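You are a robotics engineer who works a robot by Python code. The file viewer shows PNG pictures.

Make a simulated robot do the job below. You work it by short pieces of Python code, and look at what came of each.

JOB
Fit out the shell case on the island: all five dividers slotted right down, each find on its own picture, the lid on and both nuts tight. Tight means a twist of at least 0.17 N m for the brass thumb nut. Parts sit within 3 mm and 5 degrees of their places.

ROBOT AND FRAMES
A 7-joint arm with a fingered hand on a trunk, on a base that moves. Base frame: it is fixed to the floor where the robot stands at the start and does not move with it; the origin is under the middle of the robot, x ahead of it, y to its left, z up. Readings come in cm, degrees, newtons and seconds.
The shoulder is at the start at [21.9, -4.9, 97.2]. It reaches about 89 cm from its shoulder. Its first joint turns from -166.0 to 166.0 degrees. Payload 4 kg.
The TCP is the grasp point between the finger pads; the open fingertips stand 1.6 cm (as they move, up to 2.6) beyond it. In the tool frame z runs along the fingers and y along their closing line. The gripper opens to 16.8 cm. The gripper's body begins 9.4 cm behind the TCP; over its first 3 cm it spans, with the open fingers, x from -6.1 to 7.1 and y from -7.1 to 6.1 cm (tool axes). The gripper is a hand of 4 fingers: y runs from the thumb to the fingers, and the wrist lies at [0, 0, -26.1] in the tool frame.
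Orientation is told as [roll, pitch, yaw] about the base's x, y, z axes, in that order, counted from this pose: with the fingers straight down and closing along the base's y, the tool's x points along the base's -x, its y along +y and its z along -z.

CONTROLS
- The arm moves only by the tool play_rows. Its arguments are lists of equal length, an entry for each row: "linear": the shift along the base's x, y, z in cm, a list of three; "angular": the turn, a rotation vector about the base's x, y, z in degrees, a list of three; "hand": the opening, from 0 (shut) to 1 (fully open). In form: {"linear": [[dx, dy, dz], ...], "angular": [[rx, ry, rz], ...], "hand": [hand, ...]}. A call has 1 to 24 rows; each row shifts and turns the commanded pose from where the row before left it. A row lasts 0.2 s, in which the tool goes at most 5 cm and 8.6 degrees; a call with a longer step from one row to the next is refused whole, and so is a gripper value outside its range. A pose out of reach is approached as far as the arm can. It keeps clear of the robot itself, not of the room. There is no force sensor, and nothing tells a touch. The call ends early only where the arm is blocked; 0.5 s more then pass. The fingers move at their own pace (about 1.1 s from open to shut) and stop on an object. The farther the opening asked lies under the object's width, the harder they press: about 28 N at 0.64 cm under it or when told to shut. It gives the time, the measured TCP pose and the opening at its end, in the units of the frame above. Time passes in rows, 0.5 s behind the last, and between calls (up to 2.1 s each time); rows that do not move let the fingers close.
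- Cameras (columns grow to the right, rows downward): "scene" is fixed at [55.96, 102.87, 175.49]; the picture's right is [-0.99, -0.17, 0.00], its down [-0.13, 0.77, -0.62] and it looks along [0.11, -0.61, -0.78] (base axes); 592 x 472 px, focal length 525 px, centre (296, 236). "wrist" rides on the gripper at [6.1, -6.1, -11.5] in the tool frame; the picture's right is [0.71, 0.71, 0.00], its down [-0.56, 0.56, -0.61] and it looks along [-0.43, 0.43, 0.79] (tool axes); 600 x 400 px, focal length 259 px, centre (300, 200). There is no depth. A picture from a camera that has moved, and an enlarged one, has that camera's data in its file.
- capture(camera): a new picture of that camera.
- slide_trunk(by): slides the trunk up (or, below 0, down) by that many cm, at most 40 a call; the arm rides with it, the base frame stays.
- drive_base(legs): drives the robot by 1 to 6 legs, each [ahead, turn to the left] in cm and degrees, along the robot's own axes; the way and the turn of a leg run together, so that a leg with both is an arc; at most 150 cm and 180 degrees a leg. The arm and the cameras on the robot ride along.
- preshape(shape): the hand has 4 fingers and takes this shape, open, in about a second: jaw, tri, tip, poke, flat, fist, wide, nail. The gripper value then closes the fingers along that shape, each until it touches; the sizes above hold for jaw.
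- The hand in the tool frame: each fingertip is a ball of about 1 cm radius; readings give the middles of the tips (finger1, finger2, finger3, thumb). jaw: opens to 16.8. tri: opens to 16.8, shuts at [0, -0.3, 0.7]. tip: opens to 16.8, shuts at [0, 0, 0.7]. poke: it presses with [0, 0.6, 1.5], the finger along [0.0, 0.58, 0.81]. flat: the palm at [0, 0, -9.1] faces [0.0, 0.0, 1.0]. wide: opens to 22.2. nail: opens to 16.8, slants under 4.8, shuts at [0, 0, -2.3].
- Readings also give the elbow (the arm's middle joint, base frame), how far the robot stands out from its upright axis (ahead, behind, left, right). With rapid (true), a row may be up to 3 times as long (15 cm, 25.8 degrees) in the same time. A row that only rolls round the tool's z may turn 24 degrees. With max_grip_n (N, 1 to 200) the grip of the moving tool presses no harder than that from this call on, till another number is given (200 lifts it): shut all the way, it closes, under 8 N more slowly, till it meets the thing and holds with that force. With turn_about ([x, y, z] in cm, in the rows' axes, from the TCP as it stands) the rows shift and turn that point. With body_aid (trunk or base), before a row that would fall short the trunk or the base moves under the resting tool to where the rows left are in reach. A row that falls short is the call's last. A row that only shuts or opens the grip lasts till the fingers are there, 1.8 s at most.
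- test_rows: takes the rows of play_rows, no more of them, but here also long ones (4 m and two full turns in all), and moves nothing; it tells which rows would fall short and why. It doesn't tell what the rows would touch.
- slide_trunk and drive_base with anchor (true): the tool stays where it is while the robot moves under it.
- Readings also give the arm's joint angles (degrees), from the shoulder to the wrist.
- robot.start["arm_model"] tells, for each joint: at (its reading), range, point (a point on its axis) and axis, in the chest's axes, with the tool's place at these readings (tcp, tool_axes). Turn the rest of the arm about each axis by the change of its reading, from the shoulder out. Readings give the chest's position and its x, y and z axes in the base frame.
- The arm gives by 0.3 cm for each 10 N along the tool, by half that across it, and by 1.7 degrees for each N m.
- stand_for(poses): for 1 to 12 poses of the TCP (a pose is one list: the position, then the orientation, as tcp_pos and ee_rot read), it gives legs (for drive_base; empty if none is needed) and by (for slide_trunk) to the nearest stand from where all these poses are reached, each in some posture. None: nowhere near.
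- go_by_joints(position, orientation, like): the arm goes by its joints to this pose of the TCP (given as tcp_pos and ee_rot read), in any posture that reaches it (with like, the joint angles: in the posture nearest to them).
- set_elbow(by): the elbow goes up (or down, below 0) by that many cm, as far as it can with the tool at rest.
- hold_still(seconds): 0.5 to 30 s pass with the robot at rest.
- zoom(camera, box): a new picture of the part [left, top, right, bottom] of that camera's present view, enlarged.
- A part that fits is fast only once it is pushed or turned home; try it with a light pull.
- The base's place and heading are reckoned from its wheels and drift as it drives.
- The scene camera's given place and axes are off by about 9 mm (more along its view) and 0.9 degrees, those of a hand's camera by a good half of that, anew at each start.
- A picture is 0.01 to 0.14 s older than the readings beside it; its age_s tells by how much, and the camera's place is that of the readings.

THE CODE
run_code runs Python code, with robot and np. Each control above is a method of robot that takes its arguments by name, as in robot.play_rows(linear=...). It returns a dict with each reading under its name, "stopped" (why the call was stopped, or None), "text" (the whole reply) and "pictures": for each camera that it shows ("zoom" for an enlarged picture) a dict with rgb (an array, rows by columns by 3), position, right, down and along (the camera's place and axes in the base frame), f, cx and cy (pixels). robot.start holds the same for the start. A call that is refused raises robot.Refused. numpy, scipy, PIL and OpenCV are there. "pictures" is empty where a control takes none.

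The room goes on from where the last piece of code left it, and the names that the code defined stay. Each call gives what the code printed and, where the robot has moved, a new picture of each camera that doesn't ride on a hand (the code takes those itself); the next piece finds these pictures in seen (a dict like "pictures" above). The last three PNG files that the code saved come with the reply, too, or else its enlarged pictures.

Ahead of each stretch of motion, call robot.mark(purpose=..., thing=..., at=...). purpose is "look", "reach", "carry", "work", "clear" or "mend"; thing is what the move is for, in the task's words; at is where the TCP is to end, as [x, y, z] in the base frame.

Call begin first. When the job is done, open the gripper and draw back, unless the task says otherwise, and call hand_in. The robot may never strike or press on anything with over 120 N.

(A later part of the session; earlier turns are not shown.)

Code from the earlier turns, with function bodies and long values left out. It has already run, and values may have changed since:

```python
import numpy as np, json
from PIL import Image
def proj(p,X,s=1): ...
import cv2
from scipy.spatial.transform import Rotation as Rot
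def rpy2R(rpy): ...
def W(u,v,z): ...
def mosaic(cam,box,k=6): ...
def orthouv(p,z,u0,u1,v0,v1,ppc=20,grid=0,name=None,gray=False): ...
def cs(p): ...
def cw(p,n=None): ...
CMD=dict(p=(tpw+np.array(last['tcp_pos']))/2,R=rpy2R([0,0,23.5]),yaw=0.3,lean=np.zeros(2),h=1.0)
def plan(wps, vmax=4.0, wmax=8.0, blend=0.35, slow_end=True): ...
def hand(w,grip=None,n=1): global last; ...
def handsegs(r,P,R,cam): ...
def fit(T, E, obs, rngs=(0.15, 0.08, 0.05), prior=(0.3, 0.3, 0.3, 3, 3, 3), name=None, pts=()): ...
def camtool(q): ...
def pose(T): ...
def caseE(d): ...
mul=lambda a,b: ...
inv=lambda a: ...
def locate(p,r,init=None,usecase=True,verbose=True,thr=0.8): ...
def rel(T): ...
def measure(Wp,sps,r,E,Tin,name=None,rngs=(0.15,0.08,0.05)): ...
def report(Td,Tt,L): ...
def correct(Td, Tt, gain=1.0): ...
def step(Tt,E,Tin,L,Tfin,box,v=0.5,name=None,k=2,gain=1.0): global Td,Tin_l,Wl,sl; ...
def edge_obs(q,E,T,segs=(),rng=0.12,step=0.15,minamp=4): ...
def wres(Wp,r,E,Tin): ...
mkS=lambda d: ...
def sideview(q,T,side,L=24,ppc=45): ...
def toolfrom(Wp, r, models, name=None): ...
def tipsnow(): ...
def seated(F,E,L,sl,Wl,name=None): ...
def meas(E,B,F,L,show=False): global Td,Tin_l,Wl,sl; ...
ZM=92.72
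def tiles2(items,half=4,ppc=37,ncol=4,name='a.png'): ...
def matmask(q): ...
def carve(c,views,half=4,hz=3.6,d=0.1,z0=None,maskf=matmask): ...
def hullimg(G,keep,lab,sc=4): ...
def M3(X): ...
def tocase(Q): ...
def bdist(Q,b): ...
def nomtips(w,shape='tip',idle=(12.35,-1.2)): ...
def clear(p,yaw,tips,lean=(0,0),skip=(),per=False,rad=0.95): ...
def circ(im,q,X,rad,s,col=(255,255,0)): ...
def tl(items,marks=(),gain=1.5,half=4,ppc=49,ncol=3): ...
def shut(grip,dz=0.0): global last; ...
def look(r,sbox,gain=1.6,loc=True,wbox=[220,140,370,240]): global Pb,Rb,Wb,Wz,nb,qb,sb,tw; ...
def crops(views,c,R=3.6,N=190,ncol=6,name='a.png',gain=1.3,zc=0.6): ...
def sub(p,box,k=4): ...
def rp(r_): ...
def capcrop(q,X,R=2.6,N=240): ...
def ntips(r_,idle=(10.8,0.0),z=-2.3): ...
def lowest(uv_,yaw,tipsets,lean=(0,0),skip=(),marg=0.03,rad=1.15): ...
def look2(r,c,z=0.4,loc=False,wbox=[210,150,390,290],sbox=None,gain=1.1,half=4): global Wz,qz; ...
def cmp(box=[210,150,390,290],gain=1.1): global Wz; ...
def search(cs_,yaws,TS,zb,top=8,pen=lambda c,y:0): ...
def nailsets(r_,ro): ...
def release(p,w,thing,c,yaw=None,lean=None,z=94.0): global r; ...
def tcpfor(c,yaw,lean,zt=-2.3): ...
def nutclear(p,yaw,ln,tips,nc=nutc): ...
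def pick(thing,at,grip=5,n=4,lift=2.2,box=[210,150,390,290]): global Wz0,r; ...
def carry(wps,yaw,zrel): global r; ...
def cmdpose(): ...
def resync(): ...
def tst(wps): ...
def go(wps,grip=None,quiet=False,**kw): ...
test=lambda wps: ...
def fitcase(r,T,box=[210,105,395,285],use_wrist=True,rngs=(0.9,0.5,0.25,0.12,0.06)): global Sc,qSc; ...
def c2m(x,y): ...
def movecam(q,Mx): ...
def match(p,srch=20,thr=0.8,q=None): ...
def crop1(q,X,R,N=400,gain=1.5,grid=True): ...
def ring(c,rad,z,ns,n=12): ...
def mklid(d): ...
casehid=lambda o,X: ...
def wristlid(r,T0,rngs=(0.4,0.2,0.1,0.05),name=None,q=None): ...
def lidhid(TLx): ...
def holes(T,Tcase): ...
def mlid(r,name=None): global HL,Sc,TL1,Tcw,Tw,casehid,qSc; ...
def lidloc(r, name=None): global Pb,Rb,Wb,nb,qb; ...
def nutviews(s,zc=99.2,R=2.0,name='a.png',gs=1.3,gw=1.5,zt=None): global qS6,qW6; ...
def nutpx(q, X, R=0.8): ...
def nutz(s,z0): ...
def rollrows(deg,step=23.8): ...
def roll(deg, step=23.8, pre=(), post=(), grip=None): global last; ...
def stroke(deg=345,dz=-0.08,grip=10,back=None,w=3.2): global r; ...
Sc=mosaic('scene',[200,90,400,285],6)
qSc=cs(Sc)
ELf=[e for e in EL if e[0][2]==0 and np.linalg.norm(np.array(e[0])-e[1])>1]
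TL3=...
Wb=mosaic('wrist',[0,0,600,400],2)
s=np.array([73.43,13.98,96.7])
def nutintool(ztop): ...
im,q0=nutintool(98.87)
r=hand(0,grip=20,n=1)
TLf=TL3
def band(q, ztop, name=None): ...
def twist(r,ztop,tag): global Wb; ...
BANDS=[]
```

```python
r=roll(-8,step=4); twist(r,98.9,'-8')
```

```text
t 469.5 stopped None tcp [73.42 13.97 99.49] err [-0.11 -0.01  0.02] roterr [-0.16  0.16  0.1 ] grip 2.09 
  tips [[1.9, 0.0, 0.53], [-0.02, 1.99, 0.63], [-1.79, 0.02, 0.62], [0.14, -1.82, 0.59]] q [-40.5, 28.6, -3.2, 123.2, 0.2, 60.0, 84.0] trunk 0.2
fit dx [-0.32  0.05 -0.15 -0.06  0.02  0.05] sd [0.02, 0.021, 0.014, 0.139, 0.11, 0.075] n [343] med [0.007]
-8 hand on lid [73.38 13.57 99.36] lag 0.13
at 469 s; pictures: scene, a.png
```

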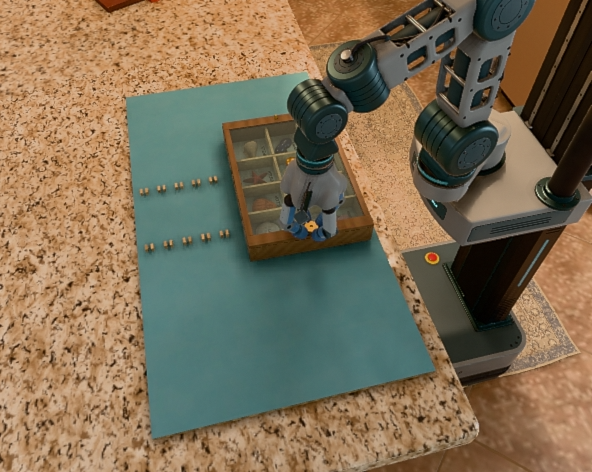

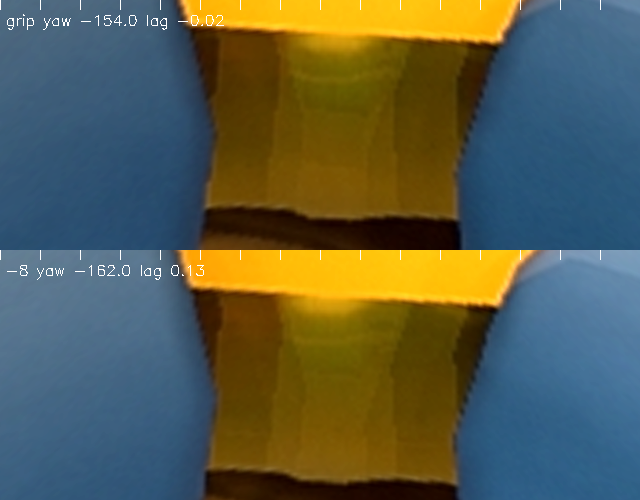

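```python
def twist(r,ztop,tag):
    q=cw(mosaic('wrist',[245,145,345,235],6)); P_,R_=camtool(q)
    x=M3(R_[:,0]); lagc=(np.degrees(np.arctan2(-x[1],-x[0]))-CMD['yaw']+180)%360-180
    lag=np.degrees(Rot.from_matrix(rpy2R(r['ee_rot'])@CMD['R'].T).as_rotvec())[2]
    b=band(q,P_[2]-(M3(CMD['p'])[2]-ztop)); b=np.clip(b*1.4,0,255).astype(np.uint8)
    for a in range(0,640,40): b[:10,a]=255
    cv2.putText(b,'%s yaw %.1f lag %.2f %.2f'%(tag,CMD['yaw'],lag,lagc),(5,25),0,0.5,(255,255,255),1); BANDS.append(b)
    print(tag,'lag %.2f cam %.2f'%(lag,lagc)); Image.fromarray(np.vstack(BANDS[-4:])).save('a.png'); return (lag+lagc)/2
for i in range(2):
    r=roll(-27,step=9); l_=twist(r,98.9,'step')
    if l_>0.45: break
```

```text
t 470.7 stopped None tcp [73.46 13.98 99.49] err [-0.07  0.    0.02] roterr [-0.31 -0.05  0.1 ] grip 2.14 
  tips [[1.9, 0.0, 0.53], [-0.02, 1.99, 0.63], [-1.79, 0.02, 0.62], [0.14, -1.82, 0.59]] q [-44.2, 33.7, -2.1, 122.0, 0.7, 60.0, 109.1] trunk 0.2
step lag 0.10 cam 0.16
t 472.1 stopped None tcp [73.5  14.01 99.5 ] err [-0.03  0.03  0.03] roterr [-0.02  0.14  0.1 ] grip 2.14 
  tips [[1.9, 0.0, 0.53], [-0.02, 1.99, 0.63], [-1.79, 0.02, 0.62], [0.01, -1.89, 0.48]] q [-47.2, 38.5, -0.7, 120.4, 0.1, 60.4, 134.8] trunk 0.2
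step lag 0.10 cam 0.23
at 472 s; pictures: scene, a.png
```

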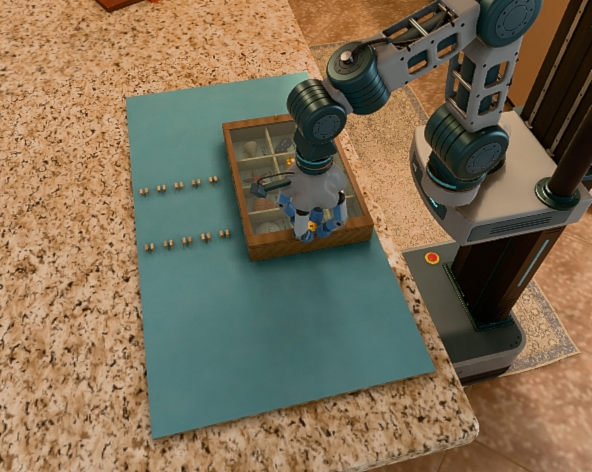

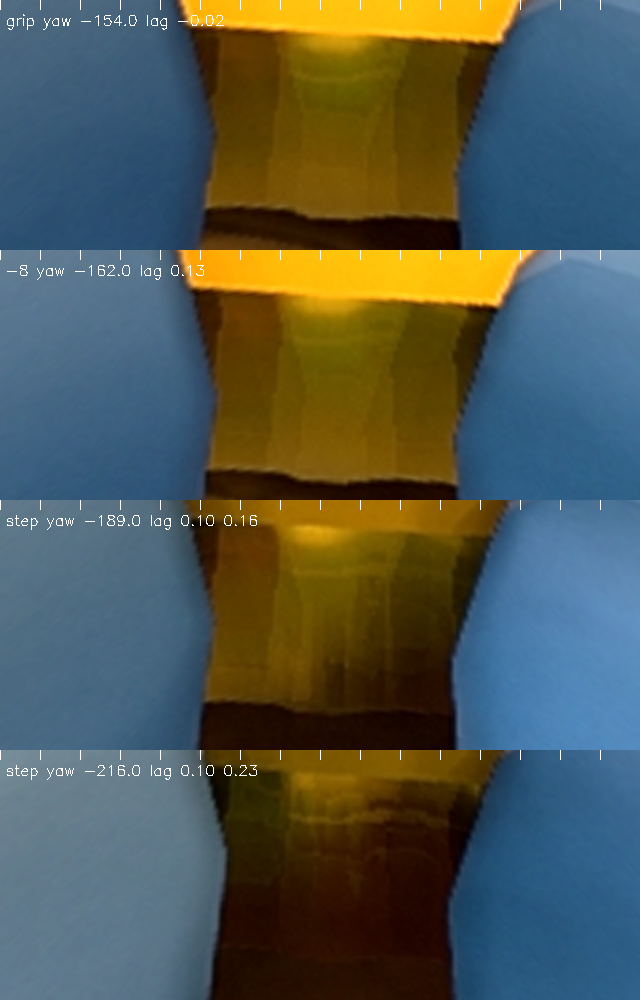

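```python
r=roll(241,step=17,pre=[(0,3.6)],grip=20)
nutviews(s,zc=98.5); nutz(s,98.85)
im,q0=nutintool(98.85); Image.fromarray(im).save('b.png')
```

```text
t 476.6 stopped None tcp [73.45 14.   99.54] err [-0.08  0.02  0.07] roterr [-0.09 -0.04  0.4 ] grip 3.7 
  tips [[2.74, 0.02, 0.55], [-0.01, 2.7, 0.71], [-2.82, -0.02, 0.54], [0.07, -2.73, 0.64]] q [-12.3, -16.1, -5.1, 125.1, 0.5, 60.0, -86.8] trunk 0.2
nut side 0.003 top z 98.914
tcp cam [73.44 13.95 99.49]
at 477 s; pictures: scene, a.png, b.png
```

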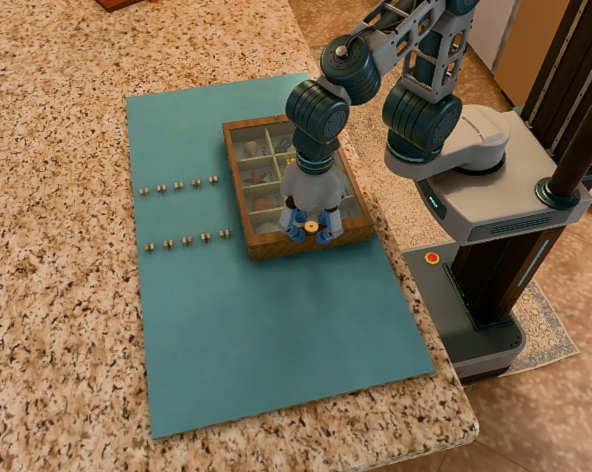

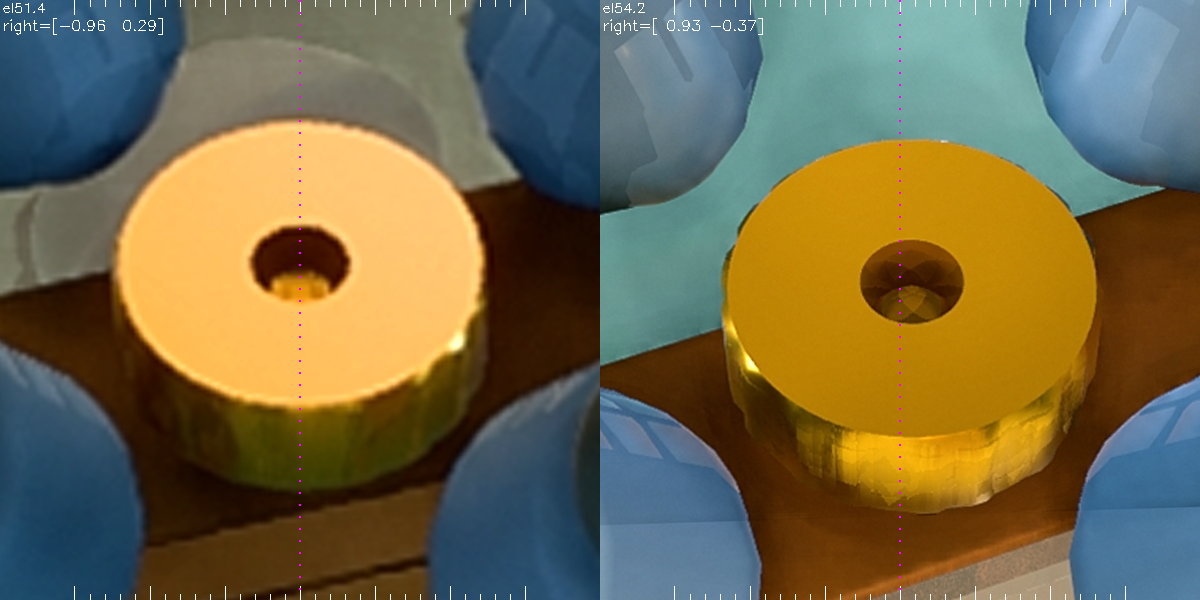

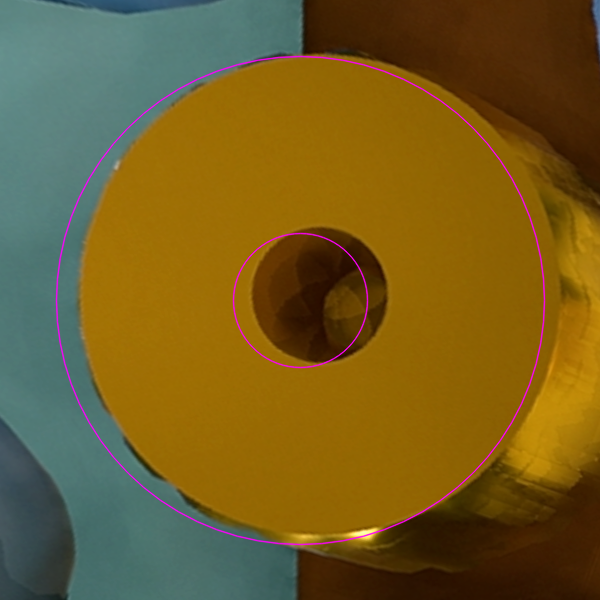

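```python
r=hand(0,grip=20,n=1); BANDS=[]; twist(r,98.85,'grip')
for i in range(4):
    r=roll(-60,step=13); l_=twist(r,98.85,'step%d'%i)
    if l_>0.42 or r['grip_width']<1.8: break
```

```text
t 478.5 stopped None tcp [73.44 14.   99.5 ] err [-0.09  0.02  0.03] roterr [-0.18 -0.08  0.  ] grip 2.13 
  tips [[1.82, 0.09, 0.55], [-0.01, 1.71, 0.6], [-1.82, 0.03, 0.54], [0.0, -1.86, 0.59]] q [-12.4, -16.0, -5.1, 125.2, 0.4, 59.9, -86.5] trunk 0.2
grip lag 0.00 cam -0.05
t 480.2 stopped None tcp [73.53 14.   99.51] err [0.   0.02 0.04] roterr [-0.16  0.12 -0.3 ] grip 2.13 
  tips [[1.78, 0.04, 0.6], [-0.01, 1.71, 0.6], [-1.91, -0.01, 0.52], [0.0, -1.86, 0.59]] q [-20.9, -2.3, -5.7, 125.8, 0.2, 60.0, -31.3] trunk 0.2
step0 lag -0.30 cam -0.31
t 481.8 stopped None tcp [73.55 13.79 99.42] err [ 0.02 -0.19 -0.05] roterr [-0.02 -0.2  -0.3 ] grip 2.14 
  tips [[1.78, 0.04, 0.6], [-0.01, 1.71, 0.6], [-1.91, -0.01, 0.52], [0.0, -1.86, 0.59]] q [-30.9, 13.7, -5.3, 125.5, 0.4, 59.6, 22.5] trunk 0.2
step1 lag -0.30 cam -0.21
t 483.4 stopped None tcp [73.54 13.7  99.37] err [ 0.01 -0.28 -0.1 ] roterr [-0.4  -0.08  0.2 ] grip 2.13 
  tips [[1.78, 0.04, 0.6], [0.06, 1.79, 0.69], [-1.91, -0.01, 0.52], [0.0, -1.86, 0.59]] q [-39.4, 26.6, -3.4, 123.5, 0.8, 60.0, 77.3] trunk 0.2
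step2 lag 0.20 cam 0.15
t 485.2 stopped None tcp [73.42 14.   99.66] err [-0.11  0.02  0.19] roterr [0.06 0.08 0.8 ] grip 2.16 
  tips [[1.87, -0.02, 0.58], [0.03, 1.98, 0.69], [-1.82, 0.04, 0.59], [0.04, -1.64, 0.54]] q [-46.8, 38.0, -1.0, 120.4, -0.2, 60.6, 133.6] trunk 0.2
step3 lag 0.80 cam 0.89
at 485 s; pictures: scene, a.png
```

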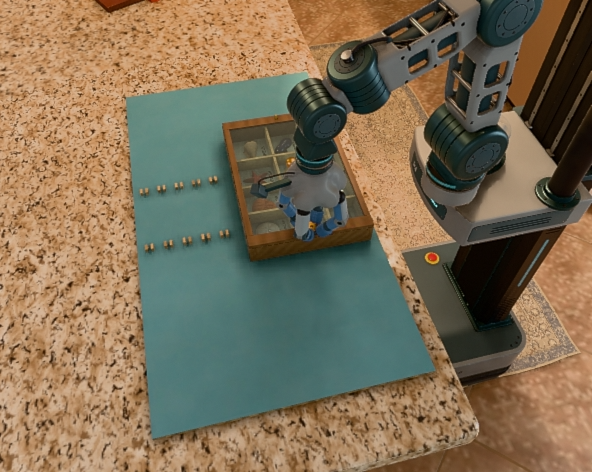

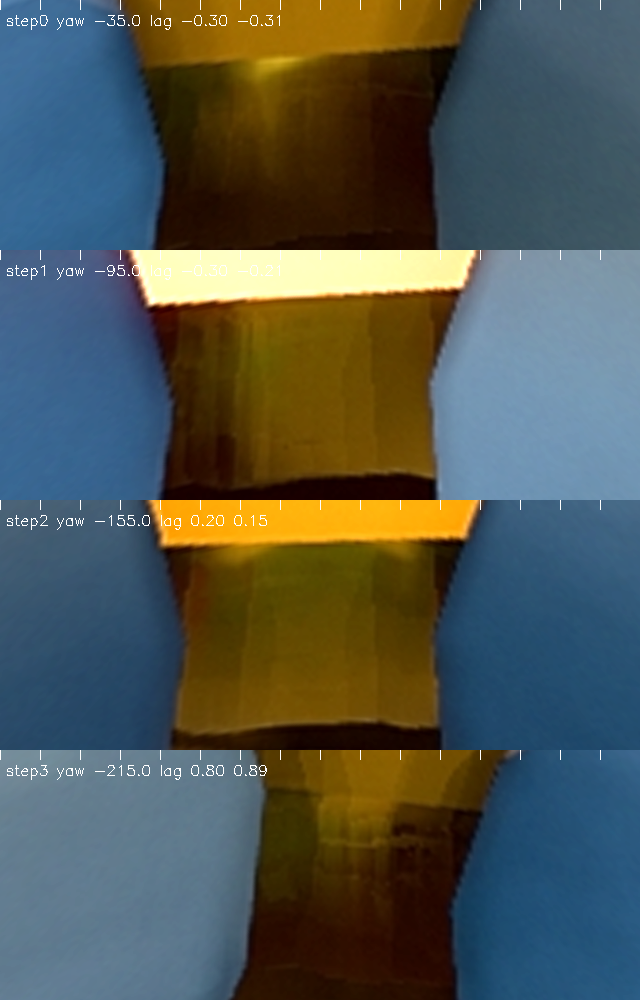

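```python
def lidscene(r,T0,name=None,rngs=(0.3,0.12,0.05)):
    global Sc,qSc
    Sc=mosaic('scene',[200,90,400,285],6); qSc=cs(Sc); P_=np.array(r['tcp_pos']); R_=rpy2R(r['ee_rot'])
    occ=[(P_+[0,0,28],np.array(r['elbow']),8.0),(P_+[0,0,26],P_+[0,0,38],8.0)]
    T,_=fit(T0,ELf,[(qSc,handsegs(r,P_,R_,'scene')+occ,None)],rngs=rngs,prior=(1,1,.003,.01,.01,2),name=name); print(pose(T)); return T
TL4=lidscene(r,TL3,'g')
for vc in (0.1,0.6,1.0,1.5):
    CC=np.array([73.2,vc]); cth=np.radians(-0.6)
    print(vc,[clear([73.3,-21.7,94.62],45,nomtips(w,'jaw'),skip=('nutB','mat','granite'),rad=1.15) for w in (3.2,3.6)])
```

```text
fit dx [-0.03  0.   -0.    0.   -0.    0.  ] sd [0.007, 0.004, 0.003, 0.01, 0.01, 0.022] n [856] med [0.019]
pos [73.185, -2.485, 97.431] yaw 89.41 x-slope -0.07 y-slope -0.00
0.1 [-0.32, -0.41]
0.6 [0.13, 0.04]
1.0 [0.5, 0.41]
1.5 [0.95, 0.86]
at 485 s; pictures: g0.png
```

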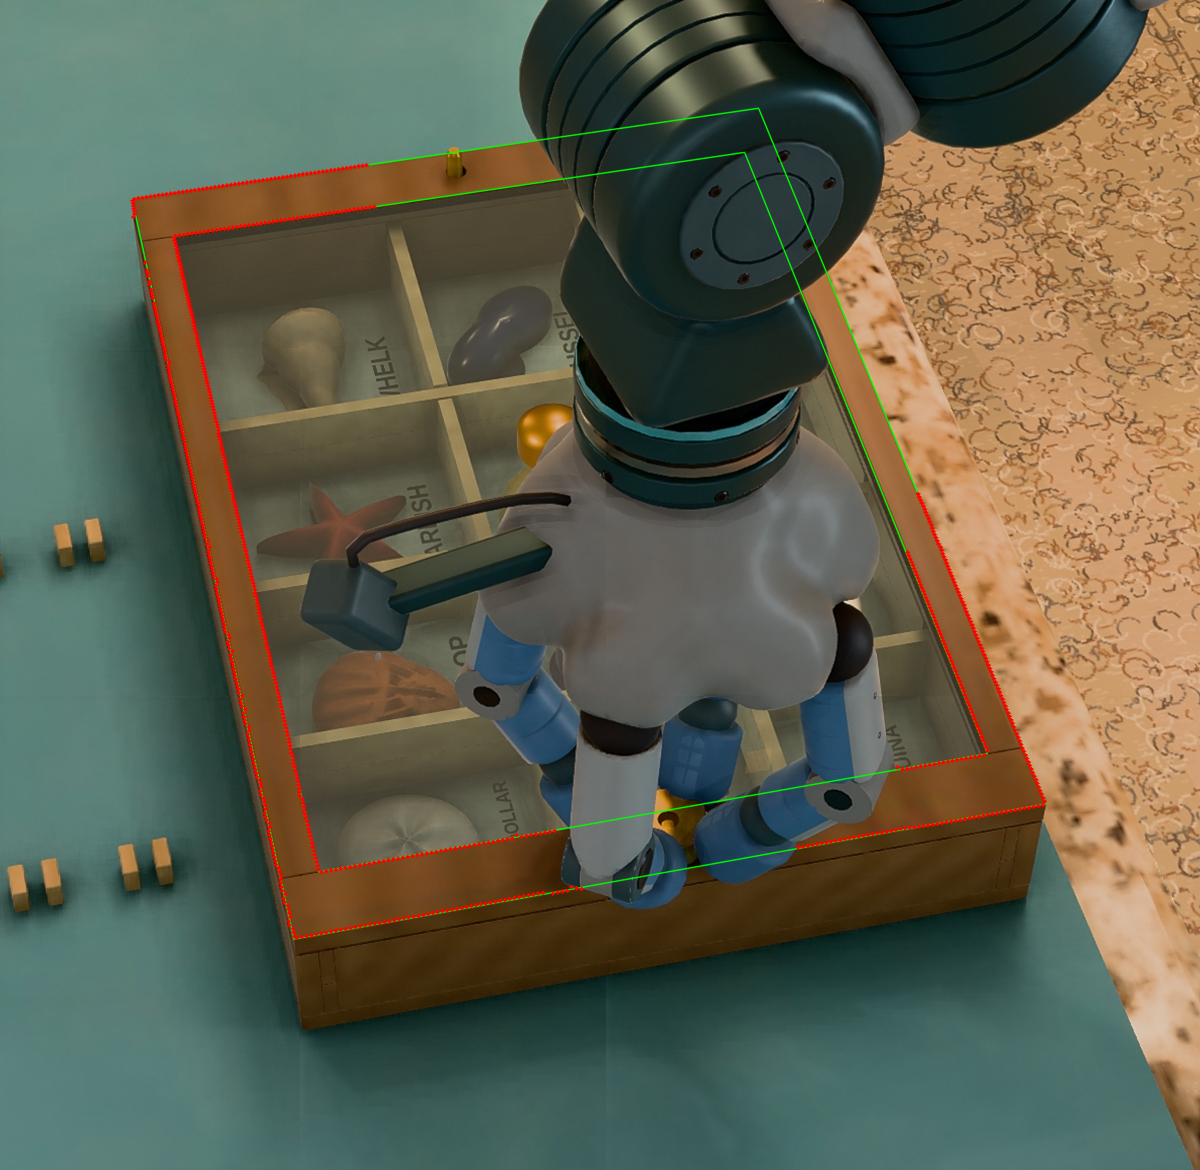

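```python
robot.mark(purpose='mend',thing='shell case',at=W(73.5,17.6,99.47).tolist())
r=go([dict(yaw=CMD['yaw']+1.0,t=1),dict(d=[0,1.2,0],v=0.35)],grip=28)
im,q0=nutintool(98.8); Image.fromarray(im).save('b.png')
TL5=lidscene(r,(TL4[0],TL4[1]+W(0,0.95,0)),rngs=(0.5,0.25,0.12,0.05))
```

```text
t 486.7 stopped None tcp [ 73.52  14.15 100.16] err [-0.01 -1.03  0.69] roterr [-0.78 -0.08 -0.5 ] grip 2.08 
  tips [[1.21, 0.06, 0.35], [-0.02, 1.21, 0.27], [-1.17, 0.0, 0.26], [0.02, -1.13, 0.16]] q [-47.6, 37.0, -0.7, 119.4, 2.0, 61.5, 133.6] trunk 0.2
tcp cam [ 73.36  14.13 100.01]
fit dx [ 0.16 -0.02 -0.06  0.    0.13  0.05] sd [0.027, 0.006, 0.028, 0.01, 0.036, 0.027] n [760] med [0.017]
pos [73.202, -1.697, 97.495] yaw 89.37 x-slope 0.06 y-slope -0.00
at 487 s; pictures: scene, b.png
```

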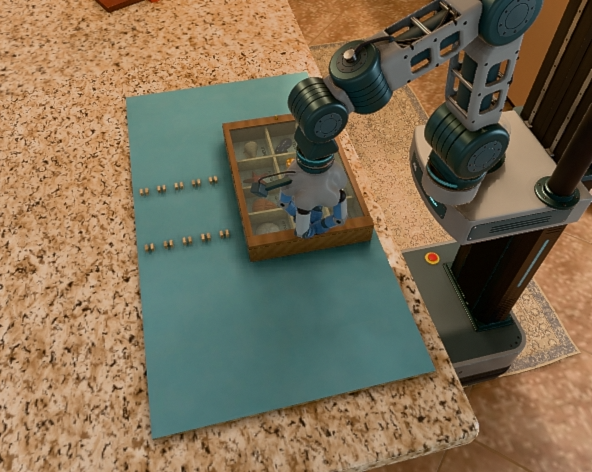

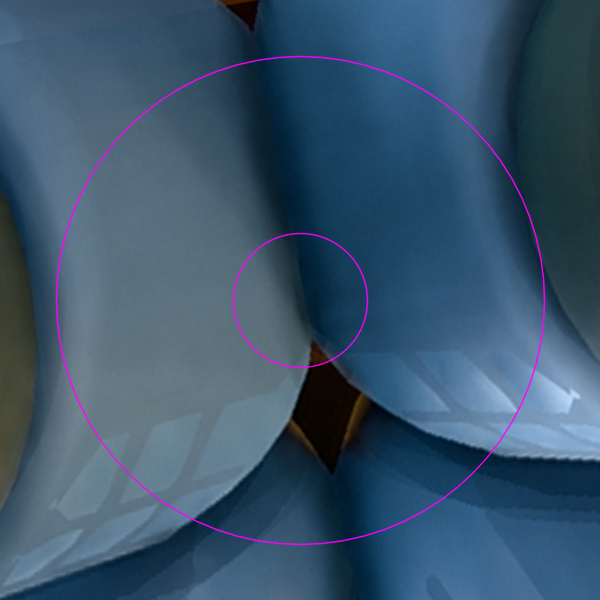

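```python
robot.mark(purpose='mend',thing='brass thumb nut',at=W(73.5,14.0,101.6).tolist())
r=go([dict(d=[0,-1.1,0.8],t=2),dict(d=[0,0,1.4],w=3.6,t=2)],grip=20)
TL5=lidscene(r,TL4,'g',rngs=(0.4,0.2,0.1,0.05))
nutviews(s,zc=98.5); nutz(s,98.85)
```

```text
t 488.8 stopped None tcp [ 73.38  14.06 101.71] err [-0.15 -0.02  0.04] roterr [-0.22  0.03 -0.  ] grip 3.61 
  tips [[2.72, -0.07, 0.68], [-0.01, 2.68, 0.61], [-2.64, 0.07, 0.61], [0.01, -2.71, 0.74]] q [-46.8, 37.3, -2.6, 117.7, 0.5, 65.0, 133.4] trunk 0.2
fit dx [-0.29  0.08 -0.    0.   -0.   -0.2 ] sd [0.006, 0.004, 0.003, 0.01, 0.01, 0.021] n [920] med [0.021]
pos [73.106, -2.19, 97.432] yaw 89.62 x-slope -0.08 y-slope -0.00
nut side 0.239 top z 98.547
at 489 s; pictures: scene, g0.png, a.png
```

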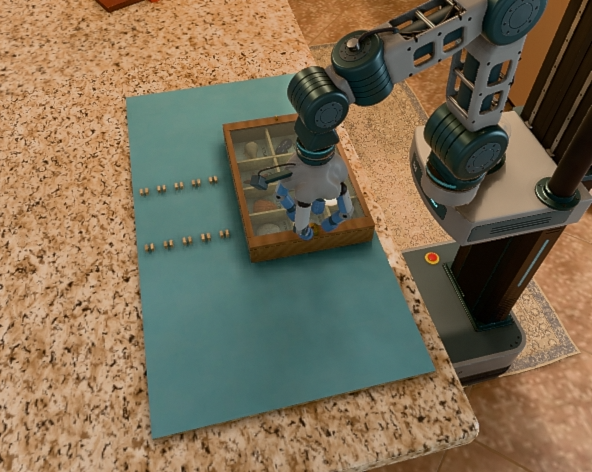

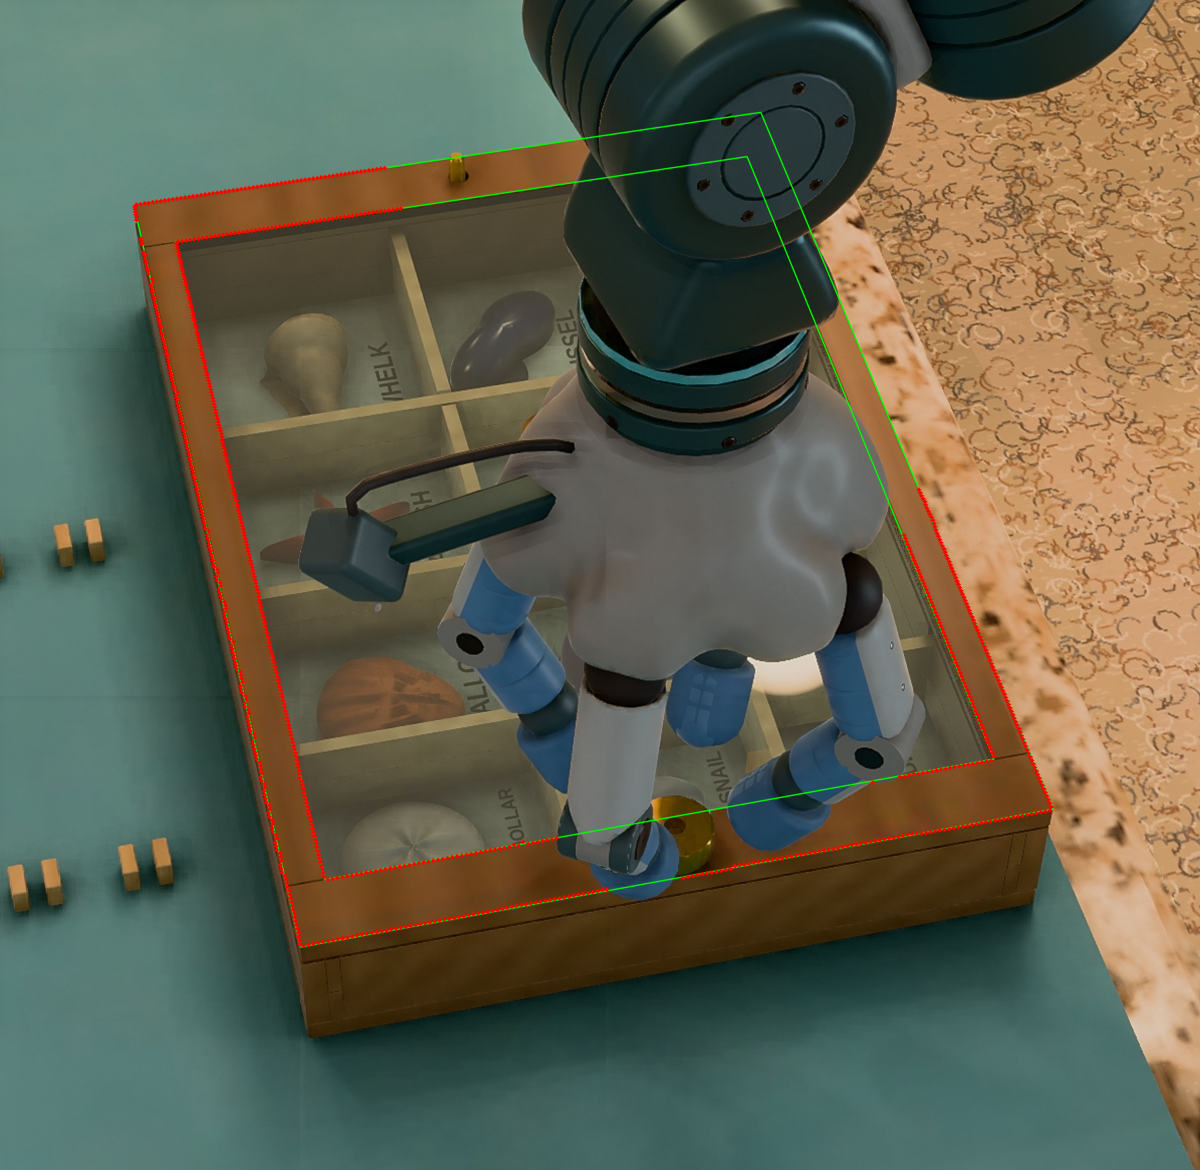

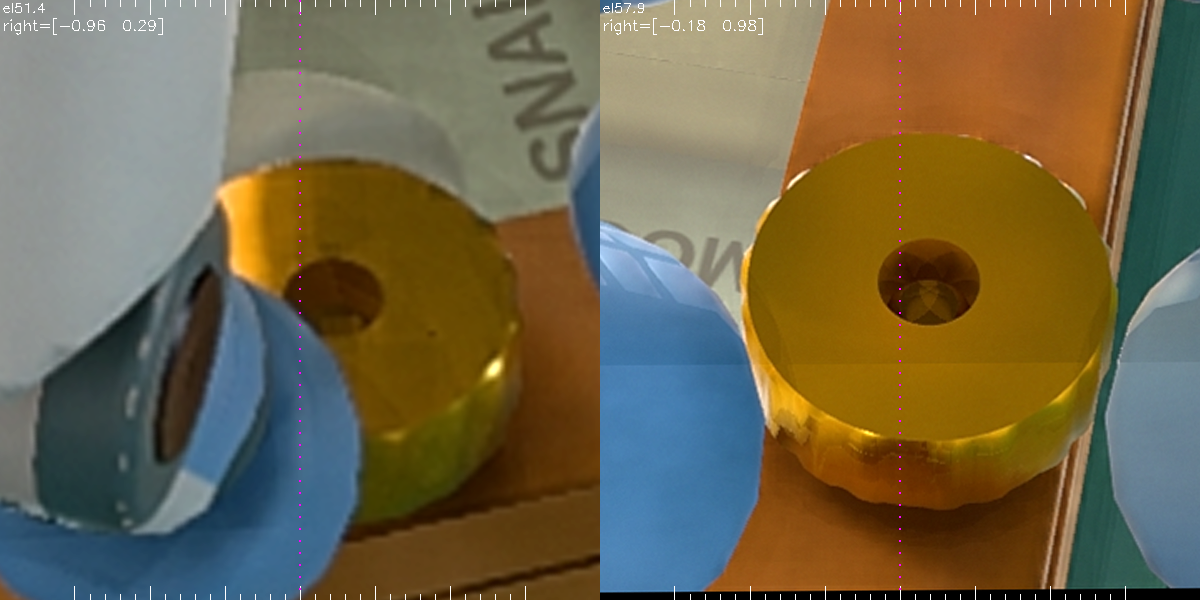

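```python
s=np.array([73.24,14.19,96.7])
robot.mark(purpose='work',thing='brass thumb nut',at=W(73.33,14.2,99.33).tolist())
r=go([dict(p=[73.33,14.2,100.4],yaw=-170,t=3),dict(p=[73.33,14.2,99.33],yaw=-152,v=0.5)])
im,q0=nutintool(98.78); Image.fromarray(im).save('b.png')
```

```text
t 490.9 stopped None tcp [73.23 14.19 99.47] err [-0.1  -0.01  0.14] roterr [-0.04 -0.14 -0.  ] grip 3.61 
  tips [[2.72, -0.07, 0.68], [-0.01, 2.68, 0.61], [-2.64, 0.07, 0.61], [0.01, -2.71, 0.74]] q [-38.8, 25.3, -4.1, 124.1, 0.3, 59.8, 75.5] trunk 0.2
tcp cam [73.19 14.23 99.55]
at 491 s; pictures: scene, b.png
```

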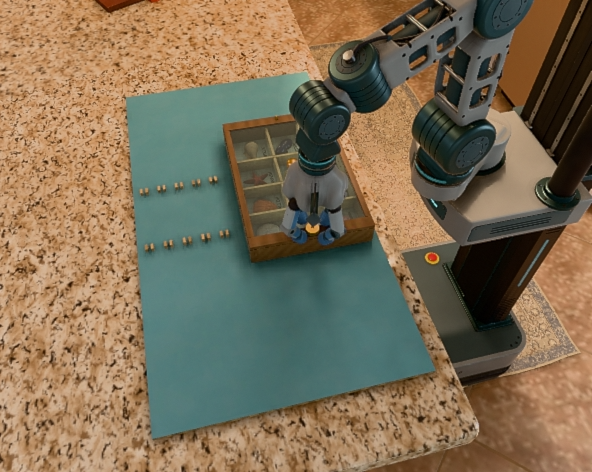

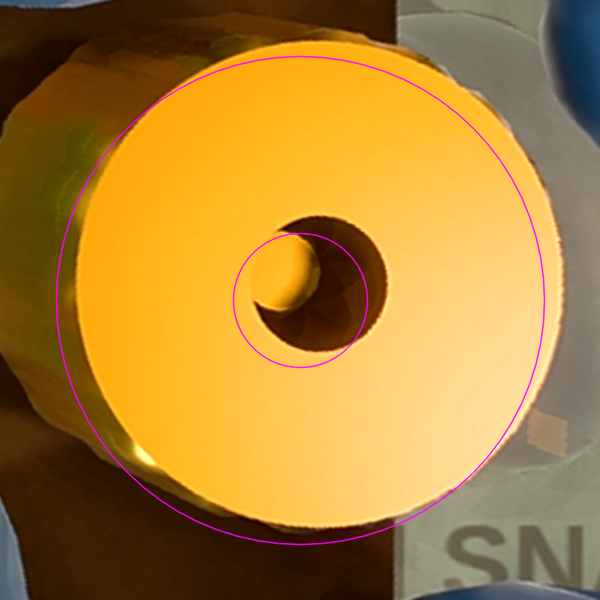

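```python
r=go([dict(d=[0.1,0,0.02],t=1)])
r=hand(0,grip=16,n=1); BANDS=[]; twist(r,98.7,'grip')
r=roll(-4,step=2); twist(r,98.7,'-4')
r=roll(-6,step=2); twist(r,98.7,'-10')
```

```text
t 491.6 stopped None tcp [73.32 14.32 99.4 ] err [-0.11  0.12  0.05] roterr [ 0.01 -0.22 -0.  ] grip 3.61 
  tips [[2.57, 0.08, 0.6], [-0.01, 2.68, 0.61], [-2.64, 0.07, 0.61], [0.01, -2.71, 0.74]] q [-38.8, 25.2, -3.8, 123.9, 0.3, 59.6, 75.7] trunk 0.2
t 492.8 stopped None tcp [73.33 14.35 99.37] err [-0.1   0.15  0.02] roterr [-0.04 -0.14  0.1 ] grip 1.97 
  tips [[1.83, 0.03, 0.65], [0.01, 1.92, 0.7], [-1.97, 0.0, 0.58], [0.02, -1.82, 0.6]] q [-38.8, 25.2, -3.7, 123.9, 0.2, 59.6, 75.6] trunk 0.2
grip lag 0.10 cam 0.23
t 493.7 stopped None tcp [73.41 14.31 99.37] err [-0.02  0.11  0.02] roterr [-0.41 -0.07  0.7 ] grip 2.07 
  tips [[1.83, 0.03, 0.65], [0.01, 1.92, 0.7], [-1.97, 0.0, 0.58], [0.02, -1.82, 0.6]] q [-39.4, 25.7, -3.4, 123.6, 0.7, 59.7, 78.9] trunk 0.2
-4 lag 0.70 cam 0.50
t 495.4 stopped None tcp [73.38 14.28 99.36] err [-0.05  0.08  0.01] roterr [-0.32  0.    0.7 ] grip 2.06 
  tips [[1.65, 0.06, 0.49], [0.01, 1.92, 0.7], [-1.97, 0.0, 0.58], [-0.03, -1.77, 0.57]] q [-40.1, 26.9, -3.0, 123.1, 0.6, 60.0, 84.4] trunk 0.2
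-10 lag 0.70 cam 0.68
at 495 s; pictures: scene, a.png
```

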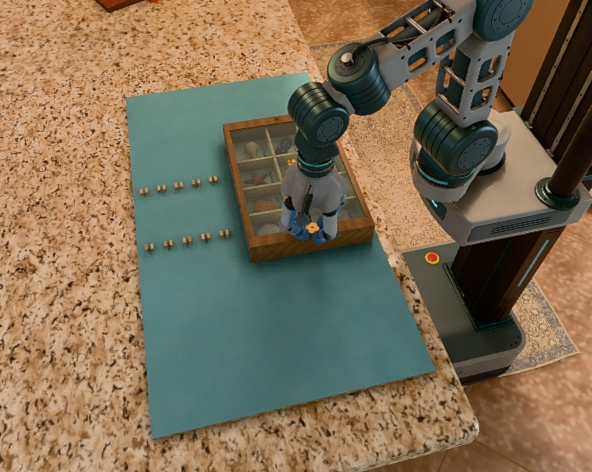

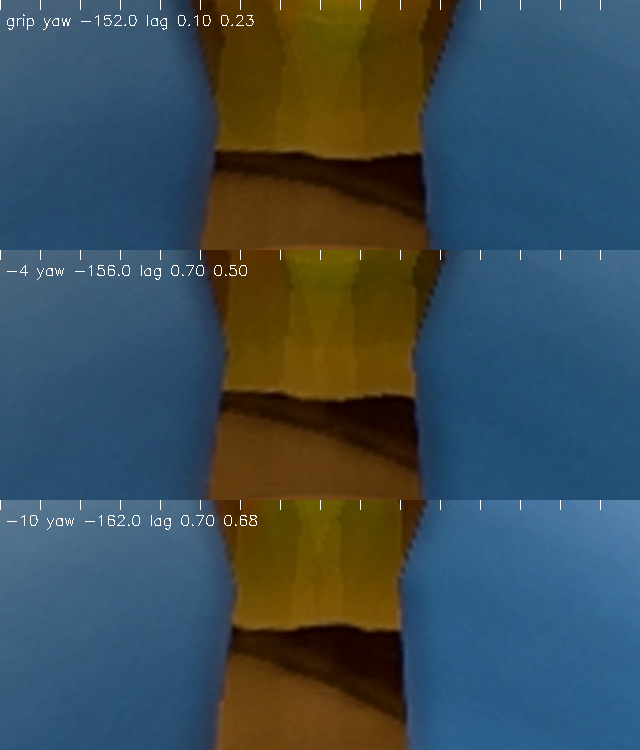

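```python
import inspect
print(CMD)
s=robot.capture(camera='scene')
print(s['text'])
from PIL import Image
Image.fromarray(s['pictures']['scene']['rgb']).resize((1184,944),Image.LANCZOS).save('/tmp/s.png')
```

```text
{'p': array([61.9 , 41.98, 99.35]), 'R': array([[ 0.75,  0.66,  0.  ],
       [ 0.66, -0.75,  0.  ],
       [ 0.  ,  0.  , -1.  ]]), 'yaw': np.float64(-162.0), 'lean': array([0., 0.]), 'h': 0.0}
taken
at 495 s; pictures: s.png
```

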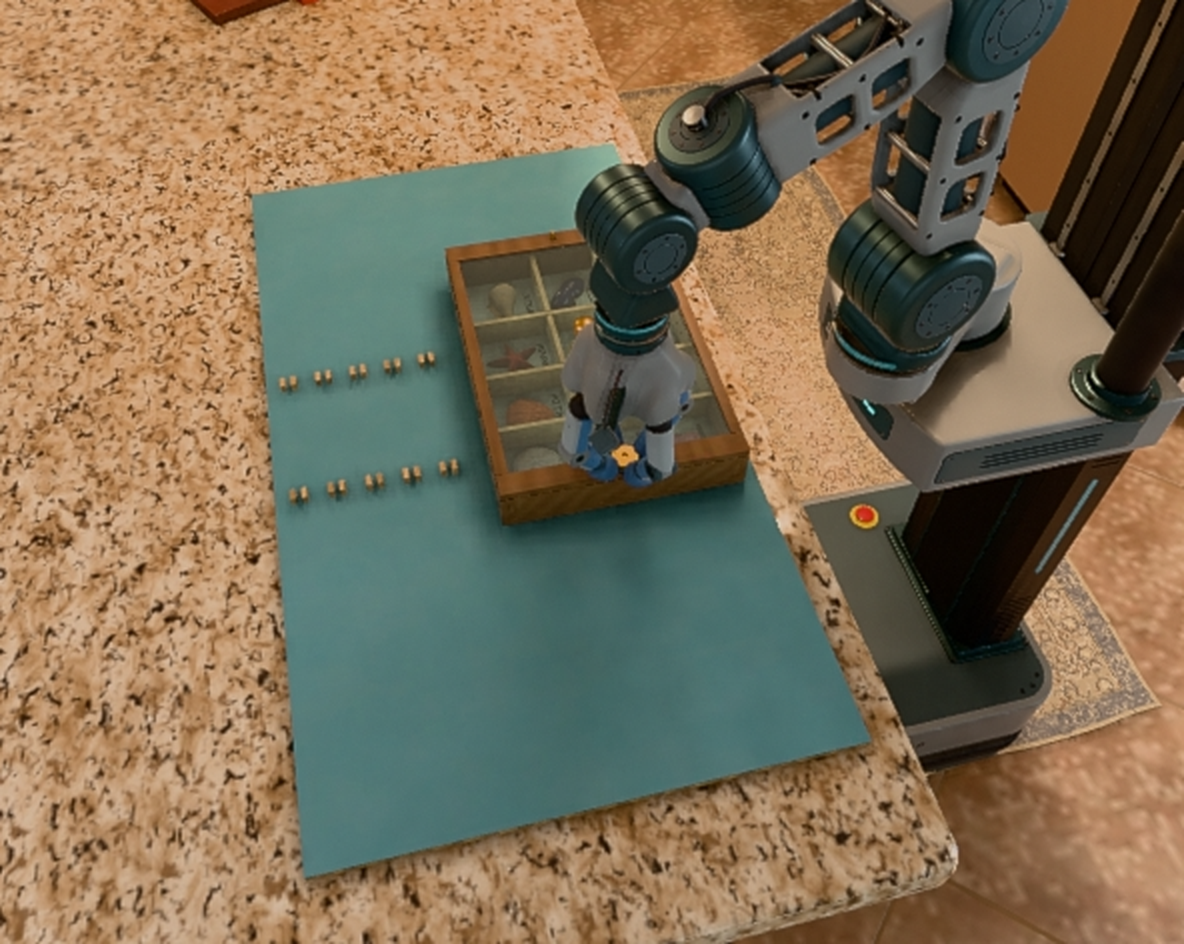

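```python
wps=[dict(d=(0,0,3.8),v=2.0),dict(p=(73.2,-14,104),yaw=-30,w=10),dict(p=(73.1,-28.2,101.5),yaw=45,w=16.8)]
st=plan(wps); print(np.round(st,1)); print(tst(wps))
```

```text
[[  73.4   14.2  100.3 -162.     0.     0.     0. ]
 [  73.4   14.2  102.3 -161.9    0.     0.     0. ]
 [  73.4   13.2  103.2 -157.4    0.     0.     0. ]
 [  73.4   11.5  103.2 -149.4    0.     0.     0.1]
 [  73.4    9.8  103.3 -141.5    0.     0.     0.1]
 [  73.4    8.1  103.3 -133.6    0.     0.     0.1]
 [  73.4    6.4  103.4 -125.6    0.     0.     0.2]
 [  73.4    4.7  103.4 -117.7    0.     0.     0.2]
 [  73.3    3.   103.5 -109.7    0.     0.     0.2]
 [  73.3    1.3  103.5 -101.8    0.     0.     0.3]
 [  73.3   -0.4  103.6  -93.9    0.     0.     0.3]
 [  73.3   -2.   103.6  -85.9    0.     0.     0.3]
 [  73.3   -3.7  103.7  -78.     0.     0.     0.4]
 [  73.3   -5.4  103.7  -70.1    0.     0.     0.4]
 [  73.3   -7.1  103.8  -62.1    0.     0.     0.5]
 [  73.2   -8.8  103.8  -54.2    0.     0.     0.5]
 [  73.2  -10.5  103.9  -46.3    0.     0.     0.5]
 [  73.2  -12.2  103.9  -38.3    0.     0.     0.6]
 [  73.2  -13.9  104.   -30.4    0.     0.     0.6]
 [  73.2  -15.4  103.7  -22.5    0.     0.     0.6]
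 [  73.2  -16.9  103.5  -14.5    0.     0.     0.7]
 [  73.2  -18.4  103.2   -6.6    0.     0.     0.7]
 [  73.2  -19.9  103.     1.4    0.     0.     0.8]
 [  73.1  -21.4  102.7    9.3    0.     0.     0.8]
 [  73.1  -22.9  102.4   17.2    0.     0.     0.9]
 [  73.1  -24.4  102.2   25.2    0.     0.     0.9]
 [  73.1  -25.9  101.9   33.1    0.     0.     0.9]
 [  73.1  -27.4  101.6   41.     0.     0.     1. ]
 [  73.1  -28.2  101.5   45.     0.     0.     1. ]]
(True, 'every row is in reach')
at 495 s; pictures: scene
```

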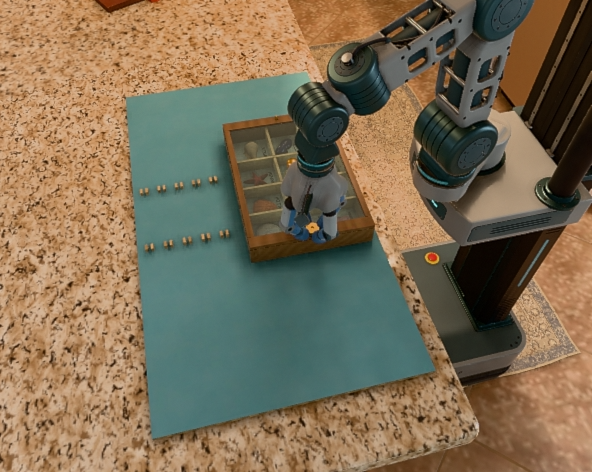

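```python
robot.mark(purpose='clear',thing='first brass thumb nut',at=W(73.43,14.2,103.2).tolist())
r=hand(3.6)
robot.mark(purpose='mend',thing='shell case (slid up to the second nut)',at=W(73.1,-28.2,101.5).tolist())
wps=[dict(d=(0,0,3.9),v=2.0),dict(p=(73.2,-14,104),yaw=-30,w=10),dict(p=(73.1,-28.2,101.5),yaw=45,w=16.8)]
r=go(wps)
look(r,[200,90,400,285],gain=1.3,loc=False,wbox=None)
Image.fromarray(np.clip(Wb['rgb']*1.2,0,255).astype(np.uint8)).save('w.png')
```

```text
t 497.1 stopped None tcp [73.55 14.25 99.52] err [0.12 0.05 0.17] roterr [-0.16 -0.16 -0.  ] grip 3.76 
  tips [[2.86, -0.09, 0.65], [0.05, 2.74, 0.69], [-2.74, 0.01, 0.68], [0.0, -2.75, 0.6]] q [-40.1, 27.1, -3.1, 123.1, 0.5, 59.9, 84.9] trunk 0.2
t 503.7 stopped None tcp [ 73.02 -28.34 101.73] err [-0.08 -0.14  0.23] roterr [ 0.14 -0.   -0.1 ] grip 16.81 
  tips [[9.37, -0.01, 0.68], [0.0, 9.33, 0.7], [-9.39, 0.0, 0.72], [0.0, -9.37, 0.77]] q [41.0, -12.7, 0.2, 114.5, -0.3, 65.3, -162.6] trunk 0.2
tcp [ 72.9  -28.32 101.79] -cmd [-0.2  -0.12  0.29] tips [[66.28, -34.95, 101.1], [66.31, -21.72, 101.09], [79.55, -21.69, 101.08], [79.52, -34.96, 101.01]]
at 504 s; pictures: scene, w.png
```

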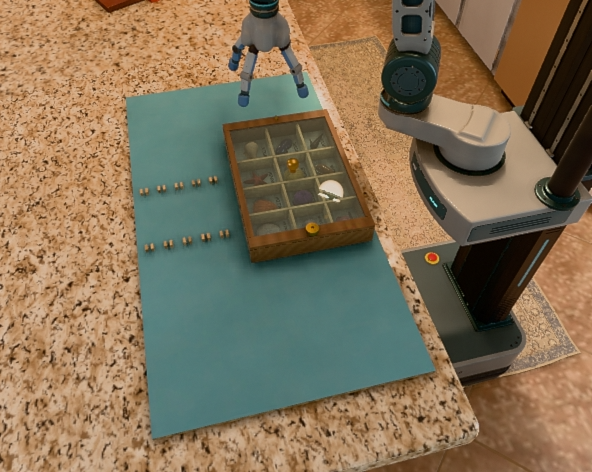

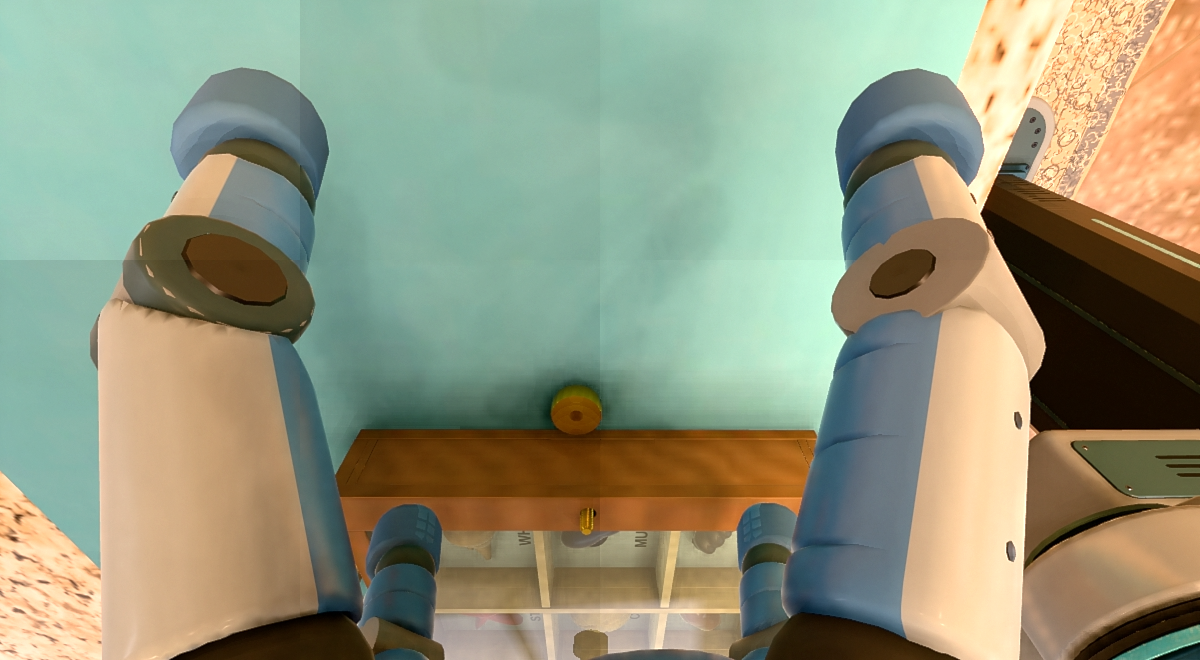

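```python
TL6=lidscene(r,TL5,name='f.png')
qw=cw(mosaic('wrist',[150,170,450,300],4))
a=orthouv(qw,ZM+1.33,71,76,-24,-19,ppc=110,grid=0.5)
b=orthouv(qw,97.43,70.5,75.5,-21,-16,ppc=110,grid=0.5)
Image.fromarray(np.clip(np.hstack([a,b])*1.4,0,255).astype(np.uint8)).save('a.png')
c=orthouv(qw,ZM,59,87,-23,-17,ppc=36,grid=1); d=orthouv(qw,97.43,59,87,-22,-16,ppc=36,grid=1)
Image.fromarray(np.clip(np.hstack([c,d])*1.4,0,255).astype(np.uint8)).save('b.png')
```

```text
fit dx [-0.05 -0.   -0.04 -0.   -0.01  0.09] sd [0.019, 0.005, 0.02, 0.01, 0.019, 0.017] n [1440] med [0.016]
pos [73.11, -2.144, 97.472] yaw 89.53 x-slope -0.08 y-slope 0.00
at 504 s; pictures: f.png0.png, a.png, b.png
```

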